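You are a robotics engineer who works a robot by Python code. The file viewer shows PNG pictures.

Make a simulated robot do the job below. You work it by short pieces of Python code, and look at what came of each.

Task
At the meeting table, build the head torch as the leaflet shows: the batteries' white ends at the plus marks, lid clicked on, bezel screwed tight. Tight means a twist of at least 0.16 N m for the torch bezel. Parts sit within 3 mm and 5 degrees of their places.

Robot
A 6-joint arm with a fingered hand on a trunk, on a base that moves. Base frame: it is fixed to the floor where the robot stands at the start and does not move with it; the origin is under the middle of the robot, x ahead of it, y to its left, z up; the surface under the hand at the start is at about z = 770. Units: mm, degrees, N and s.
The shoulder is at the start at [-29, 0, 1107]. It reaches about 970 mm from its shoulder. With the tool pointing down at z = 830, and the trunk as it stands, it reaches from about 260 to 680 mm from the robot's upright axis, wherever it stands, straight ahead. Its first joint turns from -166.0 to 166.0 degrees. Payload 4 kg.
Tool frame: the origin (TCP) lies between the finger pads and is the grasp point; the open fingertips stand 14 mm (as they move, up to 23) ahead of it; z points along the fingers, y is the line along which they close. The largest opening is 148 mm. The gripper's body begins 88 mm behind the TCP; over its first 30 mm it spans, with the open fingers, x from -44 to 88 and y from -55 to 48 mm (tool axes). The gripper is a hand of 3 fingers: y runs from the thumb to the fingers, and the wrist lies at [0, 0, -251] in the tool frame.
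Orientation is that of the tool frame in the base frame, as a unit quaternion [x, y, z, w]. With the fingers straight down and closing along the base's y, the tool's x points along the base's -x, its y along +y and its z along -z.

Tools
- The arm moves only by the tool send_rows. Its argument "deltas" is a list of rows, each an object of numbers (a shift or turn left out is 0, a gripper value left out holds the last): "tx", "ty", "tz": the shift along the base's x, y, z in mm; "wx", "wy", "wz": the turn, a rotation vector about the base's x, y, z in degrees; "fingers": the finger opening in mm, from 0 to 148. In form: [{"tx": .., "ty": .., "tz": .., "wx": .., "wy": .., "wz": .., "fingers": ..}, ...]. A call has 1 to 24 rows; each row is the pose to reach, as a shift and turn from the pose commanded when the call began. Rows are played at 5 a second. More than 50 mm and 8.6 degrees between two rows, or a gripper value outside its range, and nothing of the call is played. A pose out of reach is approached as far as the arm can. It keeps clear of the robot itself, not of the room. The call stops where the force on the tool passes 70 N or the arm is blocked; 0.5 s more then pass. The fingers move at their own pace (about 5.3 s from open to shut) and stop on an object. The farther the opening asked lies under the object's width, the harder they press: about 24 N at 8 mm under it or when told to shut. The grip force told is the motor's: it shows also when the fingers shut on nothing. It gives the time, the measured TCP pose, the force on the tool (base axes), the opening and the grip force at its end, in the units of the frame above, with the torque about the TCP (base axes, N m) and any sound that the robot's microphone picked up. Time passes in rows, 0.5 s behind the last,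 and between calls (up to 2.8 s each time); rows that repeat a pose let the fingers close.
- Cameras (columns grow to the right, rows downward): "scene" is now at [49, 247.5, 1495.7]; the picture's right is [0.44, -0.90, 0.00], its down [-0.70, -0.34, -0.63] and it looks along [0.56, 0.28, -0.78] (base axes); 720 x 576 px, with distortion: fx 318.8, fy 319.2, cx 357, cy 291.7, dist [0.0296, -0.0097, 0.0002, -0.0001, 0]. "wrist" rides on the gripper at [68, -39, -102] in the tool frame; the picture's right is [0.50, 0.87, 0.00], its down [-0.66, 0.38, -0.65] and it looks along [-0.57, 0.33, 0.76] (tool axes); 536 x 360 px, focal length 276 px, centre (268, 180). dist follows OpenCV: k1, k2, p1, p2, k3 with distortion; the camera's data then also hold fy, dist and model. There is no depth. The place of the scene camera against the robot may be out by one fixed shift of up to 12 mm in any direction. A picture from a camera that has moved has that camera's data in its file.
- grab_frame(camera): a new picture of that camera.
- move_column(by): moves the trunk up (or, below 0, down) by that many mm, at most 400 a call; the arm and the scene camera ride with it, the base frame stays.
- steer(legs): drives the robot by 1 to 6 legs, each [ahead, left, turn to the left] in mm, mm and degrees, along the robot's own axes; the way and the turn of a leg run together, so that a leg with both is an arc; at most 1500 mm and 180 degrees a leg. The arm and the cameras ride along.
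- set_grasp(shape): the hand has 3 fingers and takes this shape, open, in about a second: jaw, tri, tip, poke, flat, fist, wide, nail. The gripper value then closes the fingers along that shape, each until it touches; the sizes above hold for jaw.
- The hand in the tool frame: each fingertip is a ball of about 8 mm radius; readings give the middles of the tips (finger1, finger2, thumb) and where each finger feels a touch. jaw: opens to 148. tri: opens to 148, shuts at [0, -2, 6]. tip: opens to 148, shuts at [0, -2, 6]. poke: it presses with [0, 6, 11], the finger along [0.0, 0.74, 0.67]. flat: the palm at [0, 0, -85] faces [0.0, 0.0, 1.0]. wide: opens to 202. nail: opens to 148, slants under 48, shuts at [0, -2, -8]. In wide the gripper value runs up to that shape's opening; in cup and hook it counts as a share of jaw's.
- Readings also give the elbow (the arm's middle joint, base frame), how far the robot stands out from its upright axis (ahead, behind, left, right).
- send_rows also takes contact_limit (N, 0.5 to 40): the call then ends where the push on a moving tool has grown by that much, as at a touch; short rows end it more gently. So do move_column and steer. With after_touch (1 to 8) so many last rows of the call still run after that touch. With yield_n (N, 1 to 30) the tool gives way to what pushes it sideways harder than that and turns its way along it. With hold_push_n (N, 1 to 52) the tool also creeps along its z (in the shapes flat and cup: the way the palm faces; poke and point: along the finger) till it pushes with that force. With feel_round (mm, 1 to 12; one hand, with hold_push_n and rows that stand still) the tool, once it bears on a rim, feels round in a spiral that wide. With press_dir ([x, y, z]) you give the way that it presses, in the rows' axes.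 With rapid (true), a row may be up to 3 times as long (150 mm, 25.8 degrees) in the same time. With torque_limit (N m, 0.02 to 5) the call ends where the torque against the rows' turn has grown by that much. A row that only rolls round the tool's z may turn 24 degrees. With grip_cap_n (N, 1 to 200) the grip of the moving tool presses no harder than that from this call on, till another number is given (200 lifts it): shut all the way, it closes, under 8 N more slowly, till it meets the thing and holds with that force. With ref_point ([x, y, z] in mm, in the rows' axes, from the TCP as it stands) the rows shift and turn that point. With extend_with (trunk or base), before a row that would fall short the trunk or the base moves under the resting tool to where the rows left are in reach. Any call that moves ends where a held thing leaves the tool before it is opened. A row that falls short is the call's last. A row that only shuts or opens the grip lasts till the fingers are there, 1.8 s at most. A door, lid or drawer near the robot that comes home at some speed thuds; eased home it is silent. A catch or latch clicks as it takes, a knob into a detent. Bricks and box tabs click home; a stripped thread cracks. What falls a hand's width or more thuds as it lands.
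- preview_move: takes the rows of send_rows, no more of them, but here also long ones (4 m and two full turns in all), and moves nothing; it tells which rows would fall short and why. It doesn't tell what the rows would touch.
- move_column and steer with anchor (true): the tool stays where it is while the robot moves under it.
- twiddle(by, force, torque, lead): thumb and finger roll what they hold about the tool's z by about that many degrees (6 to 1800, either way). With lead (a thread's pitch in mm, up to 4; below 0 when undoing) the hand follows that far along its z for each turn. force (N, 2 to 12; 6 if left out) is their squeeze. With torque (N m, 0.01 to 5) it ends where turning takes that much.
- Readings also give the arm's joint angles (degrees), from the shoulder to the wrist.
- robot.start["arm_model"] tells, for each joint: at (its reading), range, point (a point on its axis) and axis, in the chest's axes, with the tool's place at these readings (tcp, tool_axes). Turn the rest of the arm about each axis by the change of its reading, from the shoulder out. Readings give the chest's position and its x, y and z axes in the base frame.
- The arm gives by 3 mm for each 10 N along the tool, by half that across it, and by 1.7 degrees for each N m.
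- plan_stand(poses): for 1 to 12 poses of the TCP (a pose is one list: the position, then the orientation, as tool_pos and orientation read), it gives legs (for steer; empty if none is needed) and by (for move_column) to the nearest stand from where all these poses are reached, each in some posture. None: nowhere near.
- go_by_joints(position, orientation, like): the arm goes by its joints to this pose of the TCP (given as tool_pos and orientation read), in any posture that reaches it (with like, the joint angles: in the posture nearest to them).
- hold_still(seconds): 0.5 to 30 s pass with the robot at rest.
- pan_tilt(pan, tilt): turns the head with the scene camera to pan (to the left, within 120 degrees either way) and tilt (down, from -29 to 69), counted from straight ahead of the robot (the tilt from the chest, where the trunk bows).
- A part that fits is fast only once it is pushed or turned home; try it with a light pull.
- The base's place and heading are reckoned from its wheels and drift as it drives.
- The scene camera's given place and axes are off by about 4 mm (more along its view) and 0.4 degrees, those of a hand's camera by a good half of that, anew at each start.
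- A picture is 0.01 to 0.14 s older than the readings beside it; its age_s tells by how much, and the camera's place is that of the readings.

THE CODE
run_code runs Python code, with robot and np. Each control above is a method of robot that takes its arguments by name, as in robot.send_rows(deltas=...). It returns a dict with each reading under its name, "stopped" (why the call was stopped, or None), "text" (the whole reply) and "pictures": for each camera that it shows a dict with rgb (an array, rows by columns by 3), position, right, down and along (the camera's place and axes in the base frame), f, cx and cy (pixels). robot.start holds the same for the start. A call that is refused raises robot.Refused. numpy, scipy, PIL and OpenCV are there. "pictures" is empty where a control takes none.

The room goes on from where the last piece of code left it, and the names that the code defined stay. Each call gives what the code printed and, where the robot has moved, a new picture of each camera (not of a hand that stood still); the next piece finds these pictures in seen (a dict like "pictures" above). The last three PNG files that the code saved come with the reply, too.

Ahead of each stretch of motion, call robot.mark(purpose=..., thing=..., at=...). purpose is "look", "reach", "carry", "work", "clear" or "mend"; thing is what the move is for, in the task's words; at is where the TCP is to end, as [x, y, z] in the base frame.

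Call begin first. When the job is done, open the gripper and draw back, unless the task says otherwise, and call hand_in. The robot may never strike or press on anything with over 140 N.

Request:
begin()

```text
The code runs in /workdir/runs/start0.
t: 0.0
tool_pos: [408.7, -30.6, 1111.9]
orientation: [0.0, 1.0, 0.0, 0.001]
ft_force: [0.8, 0.1, 0.7]
ft_torque: [-0.01, 0.0, 0.02]
grip_width: 147.8
grip_force: 0.2
shape: jaw
fingertips: [[70.9, 41.0, 5.7], [-70.6, 40.9, 6.2], [-0.2, -81.8, 6.3]]
joint angles: [4.6, 2.2, 0.0, 103.1, 0.7, 66.2, -94.8]
elbow: [76.9, -3.8, 1467.9]
trunk travel left (down, up): [-258.0, 59.0]
robot x, y, heading: [2.0, 2.5, 0.0]
stands out: [491.0, 289.0, 377.0, 260.0]
chest position: [-58.8, -0.5, 1111.0]
chest axes: [[0.989, 0.0, -0.1482], [0.0, 1.0, 0.0], [0.1482, 0.0, 0.989]]
head pan, tilt: [26.4, 51.0]
at 0 s; pictures: scene, wrist
```

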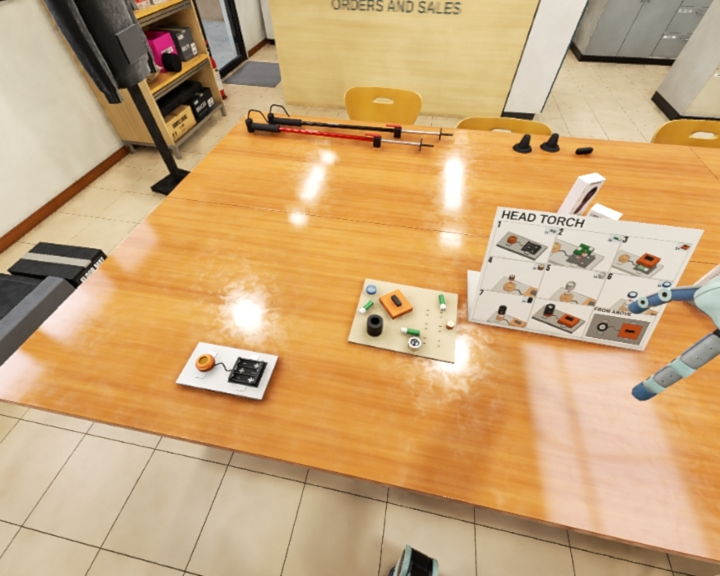

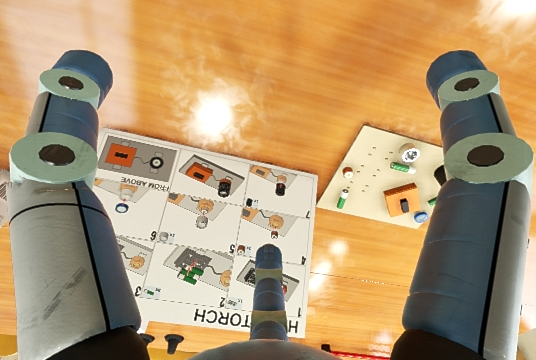

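```python
from PIL import Image
import cv2
print(robot.start.keys())
for k,v in robot.start.items():
    if k not in('pictures',): print(k, v)
P=robot.start['pictures']
for c,p in P.items(): print(c,{k:v for k,v in p.items() if k!='rgb'})
def crop(p,box,s,name):
    im=Image.fromarray(p['rgb']).crop(box); im=im.resize((im.width*s,im.height*s),Image.LANCZOS); im.save(name)
crop(P['scene'],(460,195,710,360),5,'a.png')
crop(P['scene'],(335,265,475,375),8,'b.png')
crop(P['scene'],(165,330,295,410),8,'c.png')
```

```text
dict_keys(['stopped', 'text', 't', 'tool_pos', 'orientation', 'ft_force', 'ft_torque', 'grip_width', 'grip_force', 'shape', 'fingertips', 'joint angles', 'elbow', 'trunk travel left (down, up)', 'robot x, y, heading', 'stands out', 'chest position', 'chest axes', 'head pan, tilt', 'pictures', 'arm_model'])
stopped None
text t: 0.0
tool_pos: [408.7, -30.6, 1111.9]
orientation: [0.0, 1.0, 0.0, 0.001]
ft_force: [0.8, 0.1, 0.7]
ft_torque: [-0.01, 0.0, 0.02]
grip_width: 147.8
grip_force: 0.2
shape: jaw
fingertips: [[70.9, 41.0, 5.7], [-70.6, 40.9, 6.2], [-0.2, -81.8, 6.3]]
joint angles: [4.6, 2.2, 0.0, 103.1, 0.7, 66.2, -94.8]
elbow: [76.9, -3.8, 1467.9]
trunk travel left (down, up): [-258.0, 59.0]
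robot x, y, heading: [2.0, 2.5, 0.0]
stands out: [491.0, 289.0, 377.0, 260.0]
chest position: [-58.8, -0.5, 1111.0]
chest axes: [[0.989, 0.0, -0.1482], [0.0, 1.0, 0.0], [0.1482, 0.0, 0.989]]
head pan, tilt: [26.4, 51.0]
t 0.0
tool_pos [408.7, -30.6, 1111.9]
orientation [0.0, 1.0, 0.0, 0.001]
ft_force [0.8, 0.1, 0.7]
ft_torque [-0.01, 0.0, 0.02]
grip_width 147.8
grip_force 0.2
shape jaw
fingertips [[70.9, 41.0, 5.7], [-70.6, 40.9, 6.2], [-0.2, -81.8, 6.3]]
joint angles [4.6, 2.2, 0.0, 103.1, 0.7, 66.2, -94.8]
elbow [76.9, -3.8, 1467.9]
trunk travel left (down, up) [-258.0, 59.0]
robot x, y, heading [2.0, 2.5, 0.0]
stands out [491.0, 289.0, 377.0, 260.0]
chest position [-58.8, -0.5, 1111.0]
chest axes [[0.989, 0.0, -0.1482], [0.0, 1.0, 0.0], [0.1482, 0.0, 0.989]]
head pan, tilt [26.4, 51.0]
arm_model {'at': [4.56, 2.22, 0.0, 103.08, 0.74, 66.18, -94.81], 'range': [[-164.0, 164.0], [-84.0, 118.0], [0.0, 0.0], [2.0, 147.0], [-164.0, 164.0], [-115.0, 115.0], [-172.0, 172.0]], 'point': [[30.0, 0.0, -167.5], [30.0, 0.0, 0.0], [34.3, -0.3, 112.2], [82.4, -4.2, 372.6], [198.7, -13.5, 380.1], [424.6, -31.5, 318.1], [435.0, -31.5, 248.9]], 'axis': [[0.0, 0.0, -1.0], [0.0795, 0.9968, 0.0], [0.0, 0.0, 0.0], [0.0795, 0.9968, 0.0], [0.9615, -0.0767, -0.264], [0.0829, 0.9965, 0.0125], [0.1486, 0.0, -0.9889]], 'slides': [False, False, False, False, False, False, False], 'tcp': [461.9, -31.5, 70.2], 'tool_axes': [[-0.9889, 0.0, -0.1486], [0.0, 1.0, 0.0], [0.1486, 0.0, -0.9889]]}
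scene {'position': array([  49. ,  247.5, 1495.7]), 'right': array([ 0.4441, -0.896 ,  0.    ]), 'down': array([-0.6959, -0.3449, -0.6299]), 'along': array([ 0.5643,  0.2797, -0.7767]), 'f': 318.8, 'cx': 357.0, 'cy': 291.7, 'fy': 319.2, 'dist': array([ 0.0296, -0.0097,  0.0002, -0.0001,  0.    ]), 'model': 'radial', 'age_s': 0.038}
wrist {'position': array([ 339.1,  -70.2, 1212.9]), 'right': array([-4.997e-01,  8.662e-01, -3.000e-04]), 'down': array([0.6554, 0.3784, 0.6537]), 'along': array([ 0.5663,  0.3263, -0.7568]), 'f': 276.2, 'cx': 268.0, 'cy': 180.0, 'age_s': 0.035}
at 0 s; pictures: a.png, b.png, c.png
```

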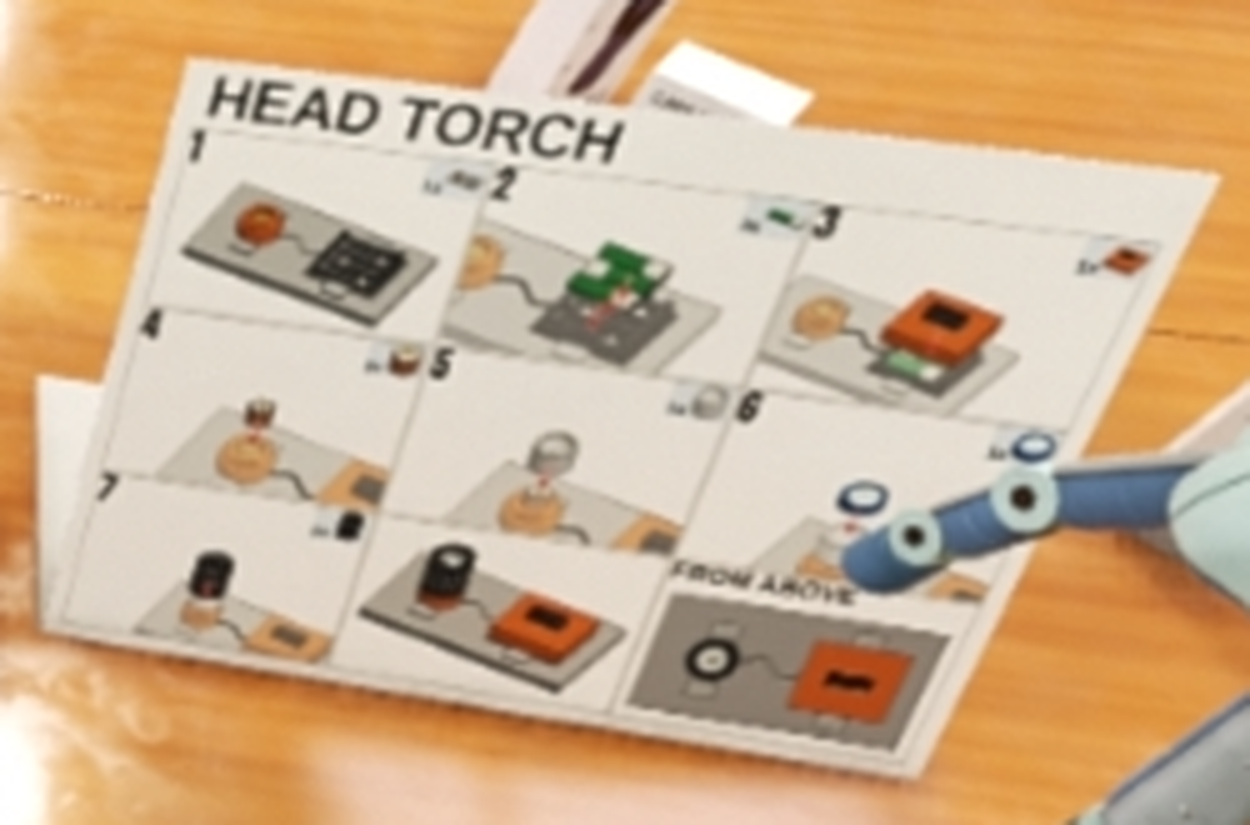

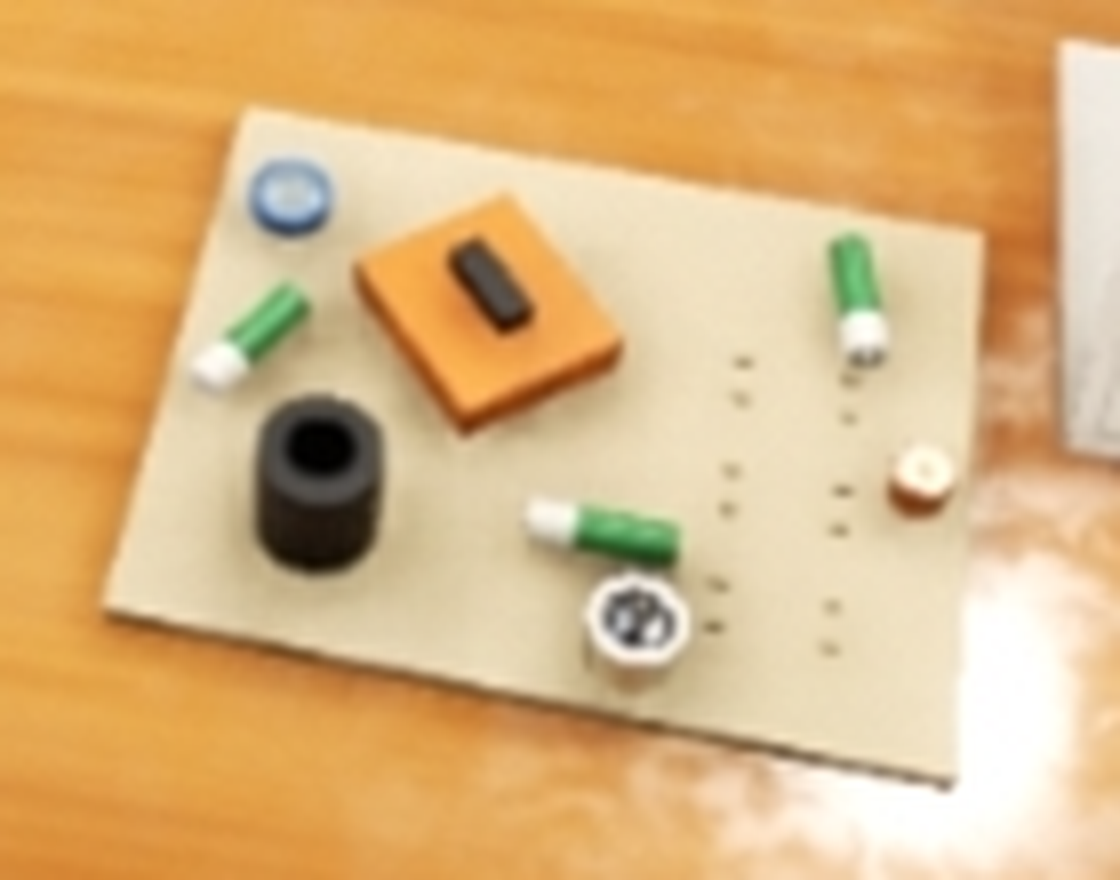

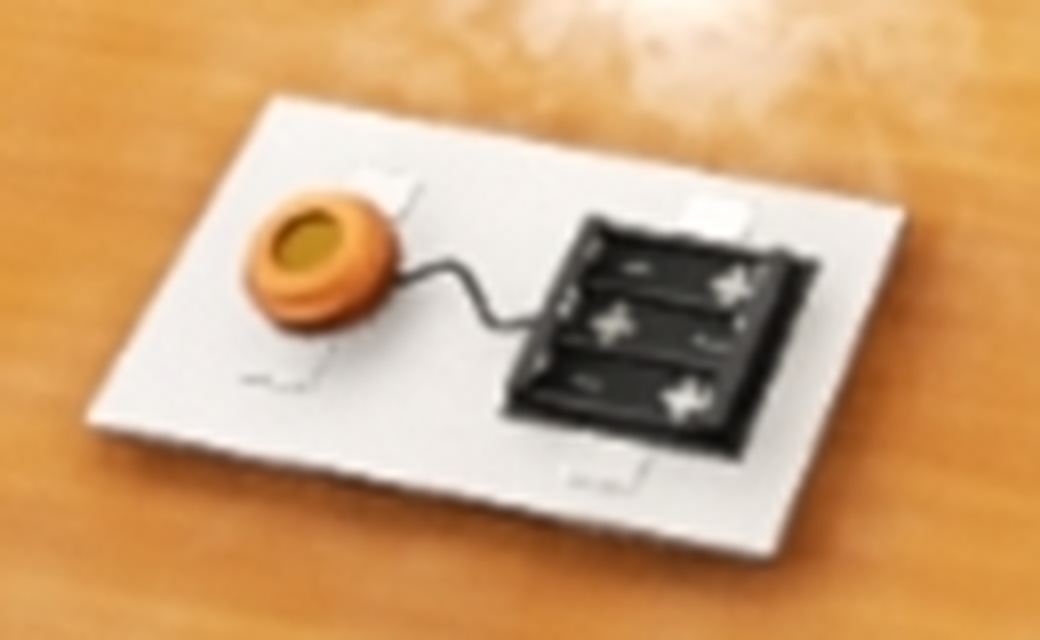

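```python
from scipy.spatial.transform import Rotation as Rot
np.set_printoptions(precision=2,suppress=True,linewidth=150)
def ray(p,u,v):
    if 'dist' in p and p['dist'] is not None:
        K=np.array([[p['f'],0,p['cx']],[0,p.get('fy',p['f']),p['cy']],[0,0,1]])
        x,y=cv2.undistortPoints(np.array([[[u,v]]],float),K,np.array(p['dist']))[0,0]
    else:
        x=(u-p['cx'])/p['f'];y=(v-p['cy'])/p['f']
    d=x*np.array(p['right'])+y*np.array(p['down'])+np.array(p['along'])
    return d/np.linalg.norm(d)
def onz(p,u,v,z):
    d=ray(p,u,v);o=np.array(p['position']);return o+d*(z-o[2])/d[2]
def proj(p,X):
    X=np.atleast_2d(np.array(X,float))-p['position']
    c=np.stack([X@p['right'],X@p['down'],X@p['along']],1)
    x=c[:,0]/c[:,2];y=c[:,1]/c[:,2]
    if 'dist' in p and p['dist'] is not None:
        k1,k2,p1,p2,k3=p['dist'];r2=x*x+y*y;g=1+k1*r2+k2*r2**2+k3*r2**3
        x,y=x*g+2*p1*x*y+p2*(r2+2*x*x),y*g+p1*(r2+2*y*y)+2*p2*x*y
    return np.stack([p['cx']+p['f']*x,p['cy']+p.get('fy',p['f'])*y],1)
S0=P['scene'];W0=P['wrist']
def b(u,v): return (335+u/8-.5,265+v/8-.5)
def c(u,v): return (165+u/8-.5,330+v/8-.5)
def a(u,v): return (460+u/5-.5,195+v/5-.5)
for n,uv,z in [('tray',b(248,105),773),('tray',b(985,235),773),('tray',b(952,782),773),('tray',b(105,605),773),
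 ('lens',b(292,195),780),('b1w',b(205,378),780),('b1g',b(300,295),780),('b2w',b(528,520),780),('b2g',b(680,543),780),('b3w',b(866,355),780),('b3g',b(848,240),780),
 ('bezel',b(316,525),773),('led',b(918,490),773),('refl',b(635,650),773),('lid',b(490,300),790),
 ('board',c(275,95),776),('board',c(908,210),776),('board',c(775,555),776),('board',c(85,418),776),('head',c(325,275),785),('box',c(590,215),785),('box',c(820,262),785),('box',c(740,455),785),('box',c(503,410),785),
 ('leaf',a(45,630),770),('leaf',a(915,780),770),('edge',(0,399),770),('edge',(360,480),770),('edge',(719,565),770)]:
    print(n,onz(S0,*uv,z))
fr=[robot.grab_frame(camera='wrist') for i in range(3)]
print(fr[0].keys(), fr[0]['text'])
im=Image.fromarray(W0['rgb']).crop((90,110,460,345)).rotate(180).resize((1480,940),Image.LANCZOS);im.save('a.png')
```

```text
tray [634.57 509.03 773.  ]
tray [696.2  243.18 773.  ]
tray [479.31 195.09 773.  ]
tray [418.36 457.75 773.  ]
lens [596.56 473.41 780.  ]
b1w [509.28 466.05 780.  ]
b1g [556.33 451.74 780.  ]
b2w [505.14 345.67 780.  ]
b2g [519.02 297.98 780.  ]
b3w [619.56 265.77 780.  ]
b3g [665.98 286.34 780.  ]
bezel [476.48 408.96 773.  ]
led [578.75 234.16 773.  ]
refl [479.24 298.1  773.  ]
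lid [576.55 388.92 790.  ]
board [245.13 797.24 776.  ]
board [300.45 591.97 776.  ]
board [194.52 562.35 776.  ]
board [139.17 768.31 776.  ]
head [202.44 732.08 785.  ]
box [253.06 673.94 785.  ]
box [271.2  601.34 785.  ]
box [211.78 585.31 785.  ]
box [192.55 655.44 785.  ]
leaf [620.74 192.16 770.  ]
leaf [ 724.75 -218.07  770.  ]
edge [ -62.14 1094.17  770.  ]
edge [151.52 291.7  770.  ]
edge [ 313.2  -312.08  770.  ]
dict_keys(['stopped', 'text', 'taken', 'pictures']) taken
at 0 s; pictures: a.png
```

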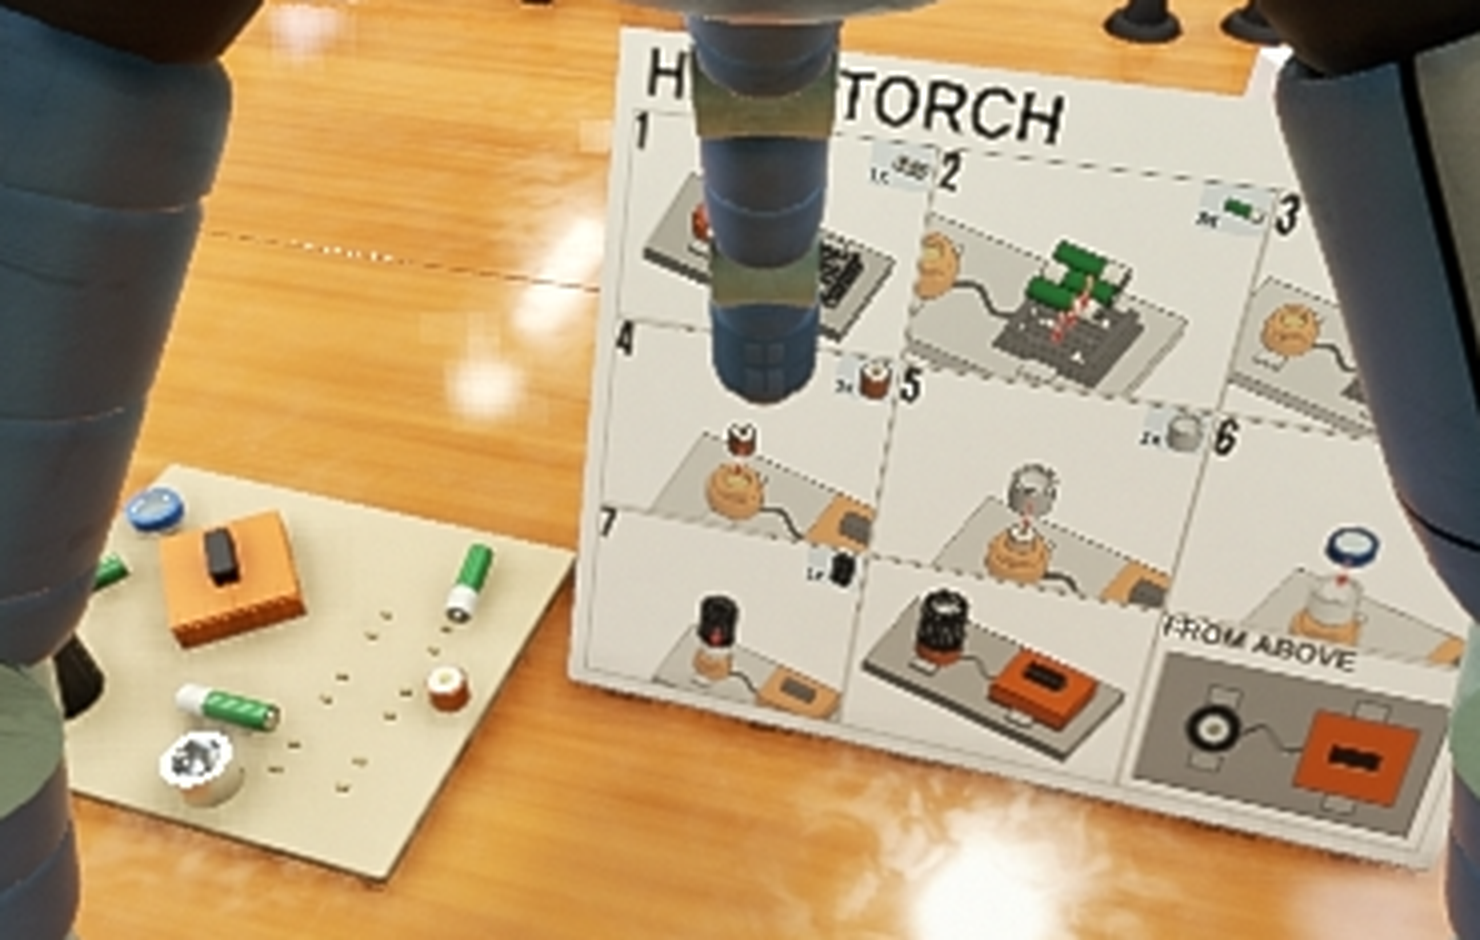

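```python
R0=Rot.from_quat([0,1,0,0])
def Ryaw(psi): return Rot.from_euler('z',psi,degrees=True)*R0
def pose(x,y,z,psi): return [x,y,z]+list(Ryaw(psi).as_quat())
poses=[pose(597,473,785,-30),pose(533,459,785,-17),pose(512,322,785,-74),pose(643,276,785,-156),pose(579,234,785,-30),pose(476,409,800,-30),pose(202,732,800,0),pose(232,629,790,-75),pose(597,473,880,-30),pose(643,276,880,-156),pose(202,732,900,0)]
r=robot.plan_stand(poses=poses);print(r)
import inspect
print([m for m in dir(robot) if not m.startswith('_')])
# average scene frames
fr=[robot.grab_frame(camera='scene')['pictures']['scene'] for i in range(8)]
av=np.mean([f['rgb'].astype(float) for f in fr],0)
print(np.std([f['rgb'].astype(float) for f in fr],0).mean())
Sa=dict(fr[0]);Sa['rgb']=av.astype(np.uint8)
Image.fromarray(Sa['rgb']).resize((1440,1152),Image.LANCZOS).save('a.png')
```

```text
{'stopped': None, 'text': 'legs: [[75.0, 225.0, 0.0]]\nby: 0.0', 'legs': [[75.0, 225.0, 0.0]], 'by': 0.0, 'pictures': {}}
['Refused', 'start']
0.7028328764416514
at 0 s; pictures: scene, wrist, a.png
```

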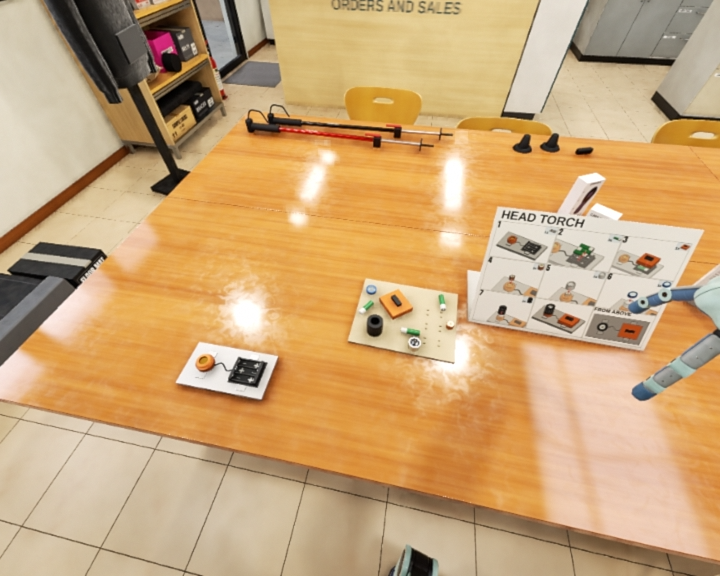

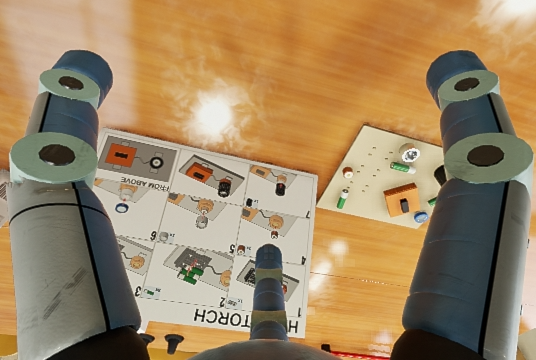

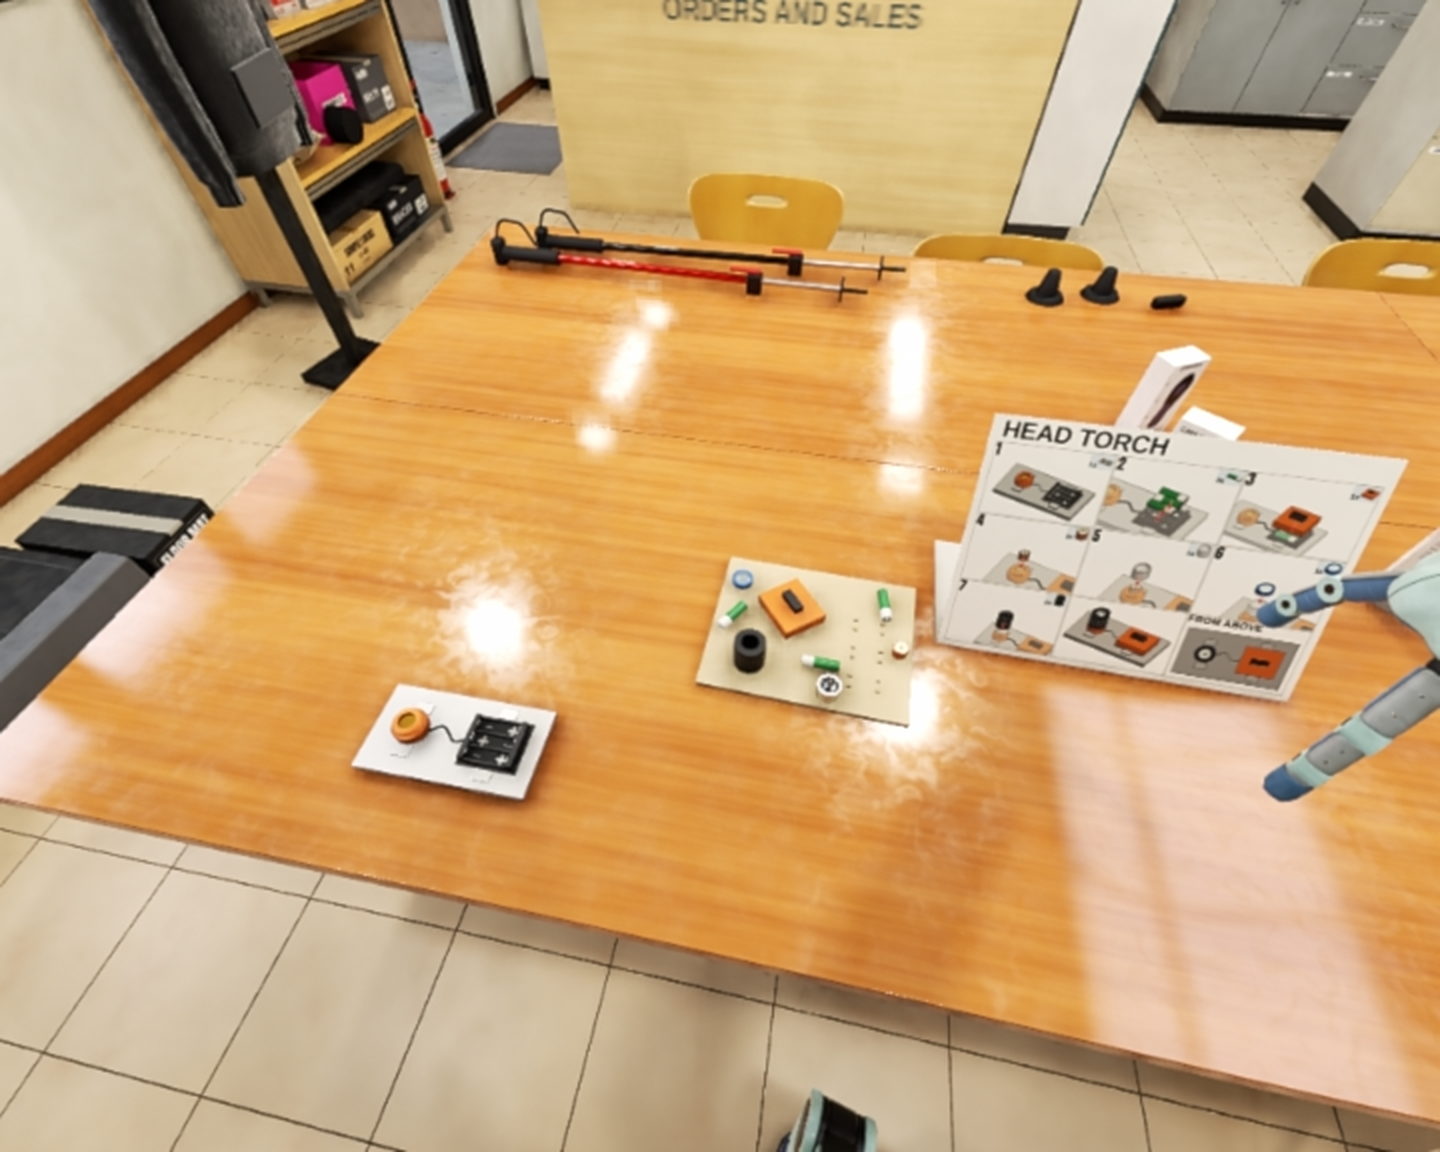

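```python
robot.mark(purpose='look',thing='room between the trunk and the table edge',at=[408.7,-30.6,1111.9])
r=robot.pan_tilt(pan=0,tilt=69);print(r['text'])
```

```text
t: 1.3
tool_pos: [408.7, -30.6, 1111.9]
orientation: [0.0, 1.0, 0.0, 0.001]
ft_force: [-0.4, 0.0, 0.4]
ft_torque: [0.01, 0.02, 0.01]
grip_width: 147.8
grip_force: 0.1
shape: jaw
fingertips: [[70.9, 41.0, 5.7], [-70.6, 40.9, 6.2], [-0.2, -81.8, 6.3]]
joint angles: [4.6, 2.2, 0.0, 103.1, 0.7, 66.2, -94.8]
elbow: [76.9, -3.8, 1467.9]
trunk travel left (down, up): [-258.0, 59.0]
robot x, y, heading: [2.0, 2.5, 0.0]
stands out: [491.0, 289.0, 335.0, 260.0]
chest position: [-58.8, -0.5, 1111.0]
chest axes: [[0.989, 0.0, -0.1482], [0.0, 1.0, 0.0], [0.1482, 0.0, 0.989]]
head pan, tilt: [-0.1, 68.8]
at 1 s; pictures: scene, wrist
```

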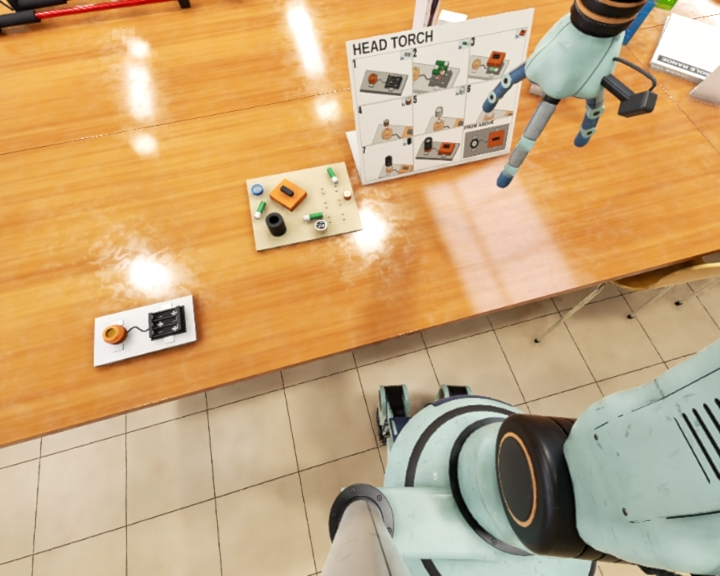

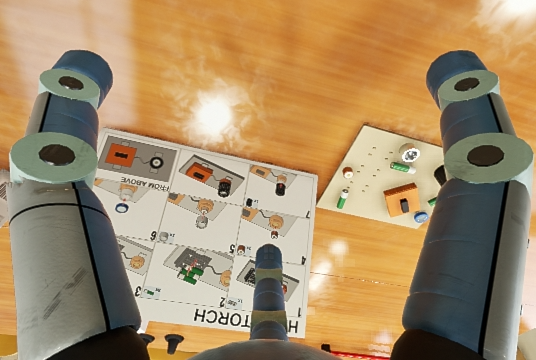

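```python
S1=seen['scene'];print({k:v for k,v in S1.items() if k!='rgb'})
for z in (770,850,930): print(z,onz(S1,465,395,z),onz(S1,420,410,z),onz(S1,385,470,z))
for z in (100,300,500): print(z,onz(S1,393,386,z),onz(S1,455,386,z))
print(onz(S1,0,443,770),onz(S1,360,343,770),onz(S1,719,248,770))
def tri(obs):
    A=np.zeros((3,3));bb=np.zeros(3)
    for p,uv in obs:
        d=ray(p,*uv);M=np.eye(3)-np.outer(d,d);A+=M;bb+=M@p['position']
    X=np.linalg.solve(A,bb)
    return X,[np.round(proj(p,X)[0]-uv,1) for p,uv in obs]
print('leaf top L',tri([(S0,a(188,58)),(S1,(346,41))]))
print('leaf top R',tri([(S0,a(1220,175)),(S1,(534,8))]))
crop(S1,(235,150,375,260),8,'a.png');crop(S1,(80,280,210,380),8,'b.png');crop(S1,(340,0,540,190),6,'c.png')
```

```text
{'position': array([  34.,  210., 1473.]), 'right': array([-0., -1.,  0.]), 'down': array([-0.93,  0.  , -0.36]), 'along': array([ 0.36, -0.  , -0.93]), 'f': 318.8, 'cx': 357.0, 'cy': 291.7, 'fy': 319.2, 'dist': array([ 0.03, -0.01,  0.  , -0.  ,  0.  ]), 'model': 'radial', 'age_s': 0.014}
770 [ 75.03 -15.79 770.  ] [ 45.51  80.28 770.  ] [-62.18 156.06 770.  ]
850 [ 70.36   9.91 850.  ] [ 44.2   95.04 850.  ] [-51.24 162.2  850.  ]
930 [ 65.69  35.6  930.  ] [ 42.89 109.8  930.  ] [-40.29 168.33 930.  ]
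100 [148.63  61.08 100.  ] [ 149.14 -194.44  100.  ]
300 [131.93  82.77 300.  ] [ 132.37 -135.52  300.  ]
500 [115.24 104.47 500.  ] [115.6  -76.61 500.  ]
[-10.11 909.77 770.  ] [184.31 203.17 770.  ] [ 420.03 -674.6   770.  ]
leaf top L (array([ 777.89,  232.44, 1025.29]), [array([0., 0.]), array([-0., -0.])])
leaf top R (array([ 875.82, -181.93, 1031.02]), [array([-0.5,  0.3]), array([ 0.4, -0.5])])
at 1 s; pictures: a.png, b.png, c.png
```

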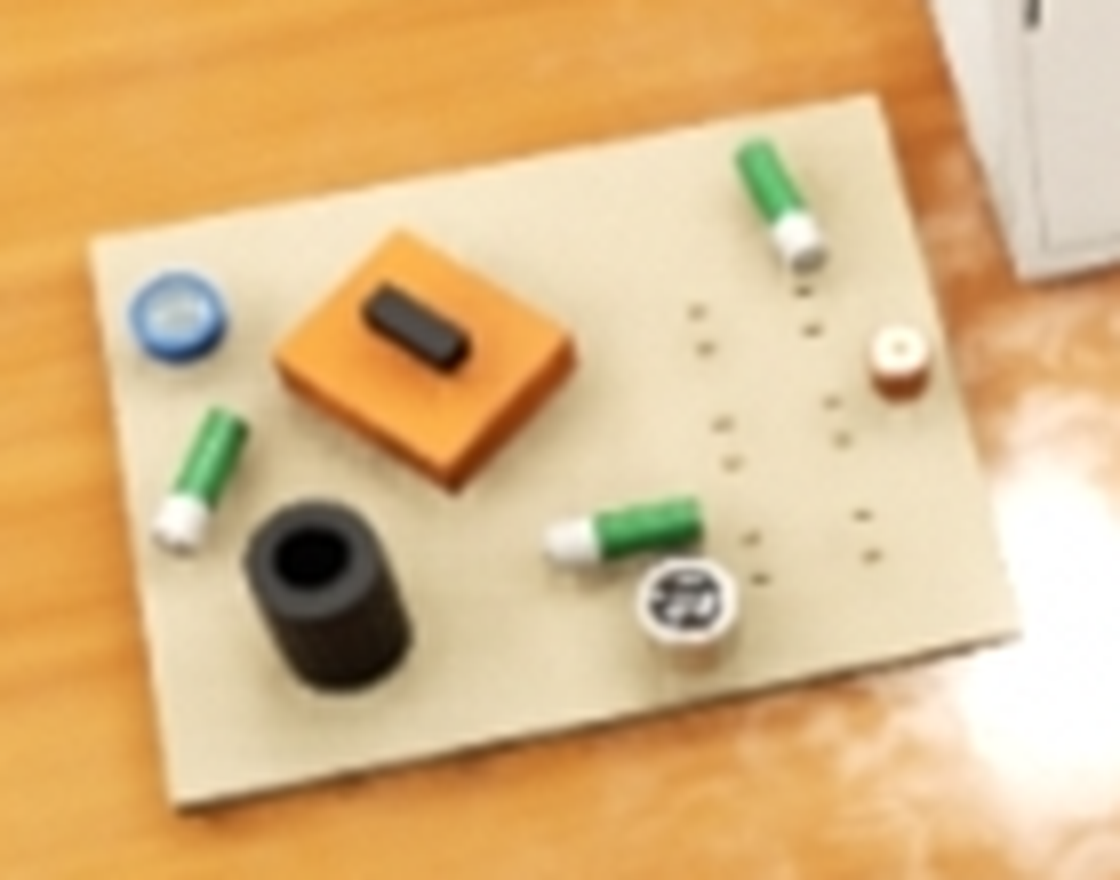

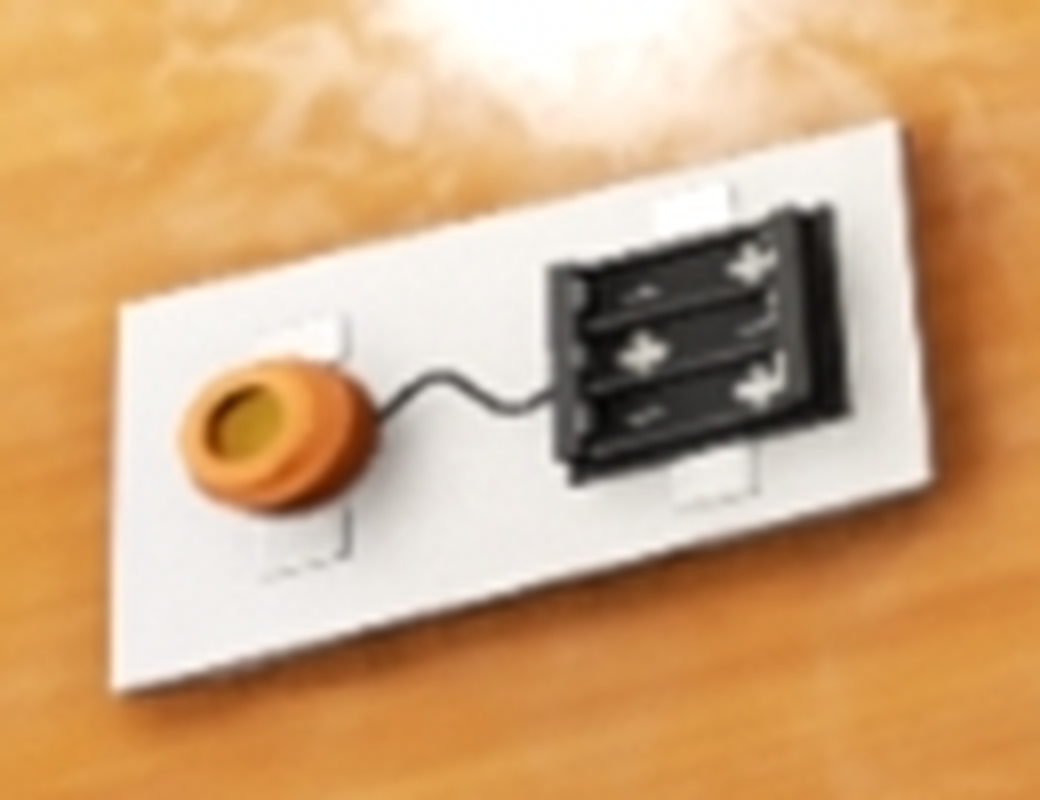

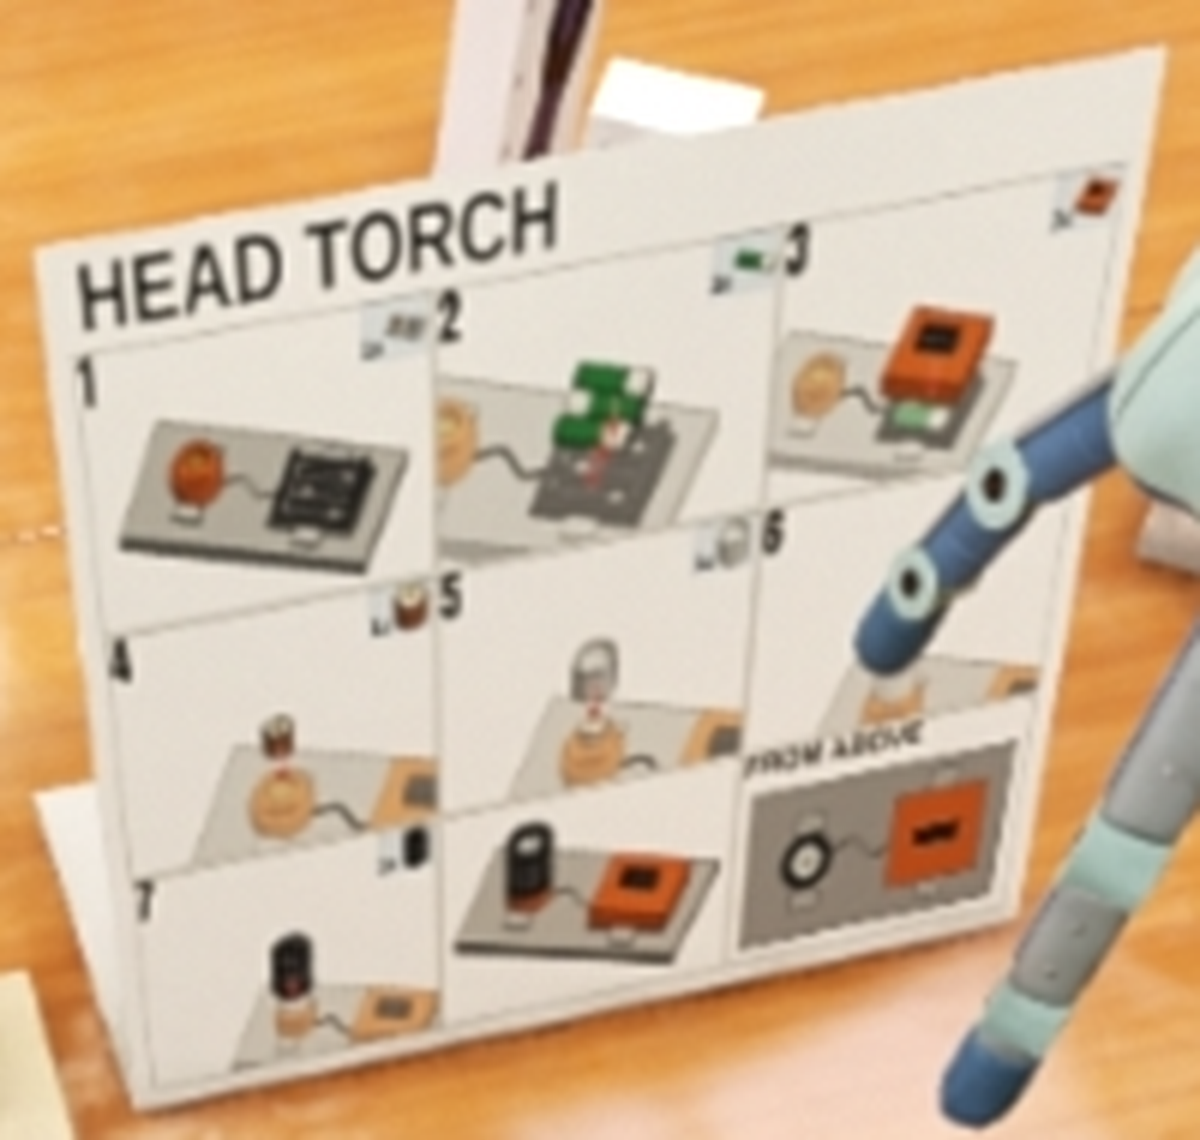

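```python
robot.mark(purpose='reach',thing='stand in reach of the parts and the head torch',at=[413,320,1112])
r=robot.steer(legs=[[41,241,15]]);print(r['text'])
r=robot.pan_tilt(pan=-8,tilt=60);print(r['text'])
```

```text
t: 4.1
tool_pos: [412.9, 319.4, 1112.1]
orientation: [-0.133, 0.991, -0.001, 0.0]
ft_force: [0.1, -0.2, 0.9]
ft_torque: [-0.01, 0.01, 0.01]
grip_width: 147.8
grip_force: 0.0
shape: jaw
fingertips: [[70.9, 41.0, 5.7], [-70.6, 40.9, 6.2], [-0.2, -81.8, 6.3]]
joint angles: [4.6, 2.2, 0.0, 103.1, 0.7, 66.2, -94.8]
elbow: [86.4, 259.6, 1467.2]
trunk travel left (down, up): [-258.0, 59.0]
robot x, y, heading: [11.1, 243.2, 15.3]
stands out: [491.0, 289.0, 334.0, 260.0]
chest position: [-45.8, 226.2, 1111.4]
chest axes: [[0.9539, 0.2611, -0.1483], [-0.2639, 0.9645, 0.0003], [0.1431, 0.0388, 0.9889]]
head pan, tilt: [-0.1, 68.8]
t: 5.2
tool_pos: [412.8, 320.7, 1111.5]
orientation: [-0.133, 0.991, -0.001, 0.0]
ft_force: [-0.3, -0.4, 0.3]
ft_torque: [0.0, 0.01, 0.01]
grip_width: 147.8
grip_force: 0.1
shape: jaw
fingertips: [[70.9, 41.0, 5.7], [-70.6, 40.9, 6.2], [-0.2, -81.8, 6.3]]
joint angles: [4.6, 2.2, 0.0, 103.1, 0.7, 66.2, -94.8]
elbow: [86.4, 259.6, 1467.2]
trunk travel left (down, up): [-258.0, 59.0]
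robot x, y, heading: [11.0, 243.5, 15.3]
stands out: [491.0, 289.0, 343.0, 260.0]
chest position: [-46.0, 227.8, 1111.7]
chest axes: [[0.9539, 0.2611, -0.1482], [-0.264, 0.9645, 0.0], [0.143, 0.0391, 0.989]]
head pan, tilt: [-7.9, 60.2]
at 5 s; pictures: scene, wrist
```

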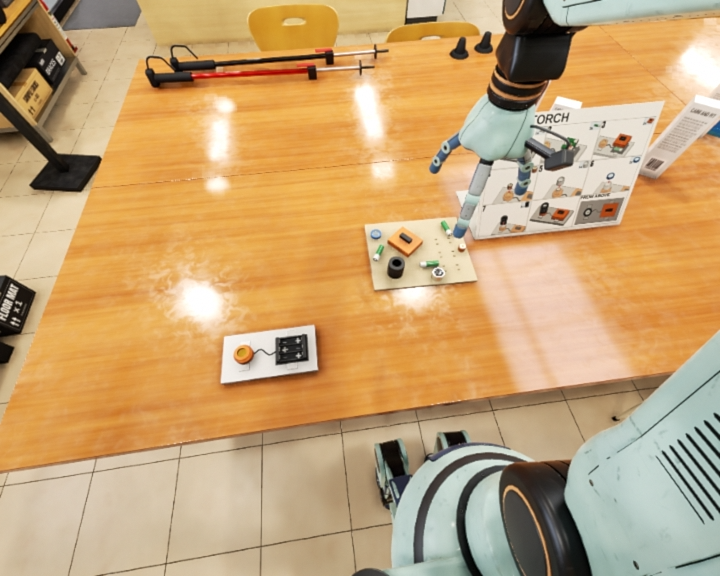

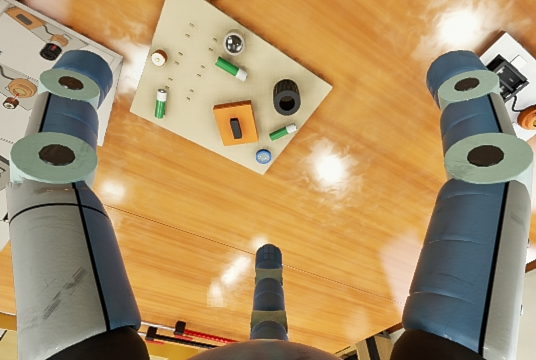

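```python
S2=seen['scene'];W2=seen['wrist']
from PIL import ImageDraw
def zoom(p,box,s,name,pts=None,lines=None,gamma=1.0,grid=10):
    rgb=p['rgb']
    if gamma!=1: rgb=(255*(rgb/255.)**gamma).astype(np.uint8)
    im=Image.fromarray(rgb).crop(box); im=im.resize((im.width*s,im.height*s),Image.BICUBIC)
    d=ImageDraw.Draw(im)
    T=lambda uv:((uv[0]-box[0]+.5)*s,(uv[1]-box[1]+.5)*s)
    for u in range((box[0]//grid+1)*grid,box[2],grid):
        x=T((u,0))[0];d.line([(x,0),(x,8)],fill=(255,0,0));d.text((x+2,8),str(u),fill=(255,0,0))
    for v in range((box[1]//grid+1)*grid,box[3],grid):
        y=T((0,v))[1];d.line([(0,y),(8,y)],fill=(255,0,0));d.text((10,y-4),str(v),fill=(255,0,0))
    if pts is not None:
        for uv in proj(p,pts):
            x,y=T(uv);d.line([(x-5,y),(x+5,y)],fill=(255,0,255));d.line([(x,y-5),(x,y+5)],fill=(255,0,255))
    if lines is not None:
        for L in lines: d.line([T(uv) for uv in proj(p,L)],fill=(255,0,255),width=1)
    im.save(name)
zoom(W2,(125,0,340,180),6,'a.png')
zoom(S2,(355,210,485,300),9,'b.png')
zoom(S2,(210,315,330,395),9,'c.png')
```

```text
at 5 s; pictures: a.png, b.png, c.png
```

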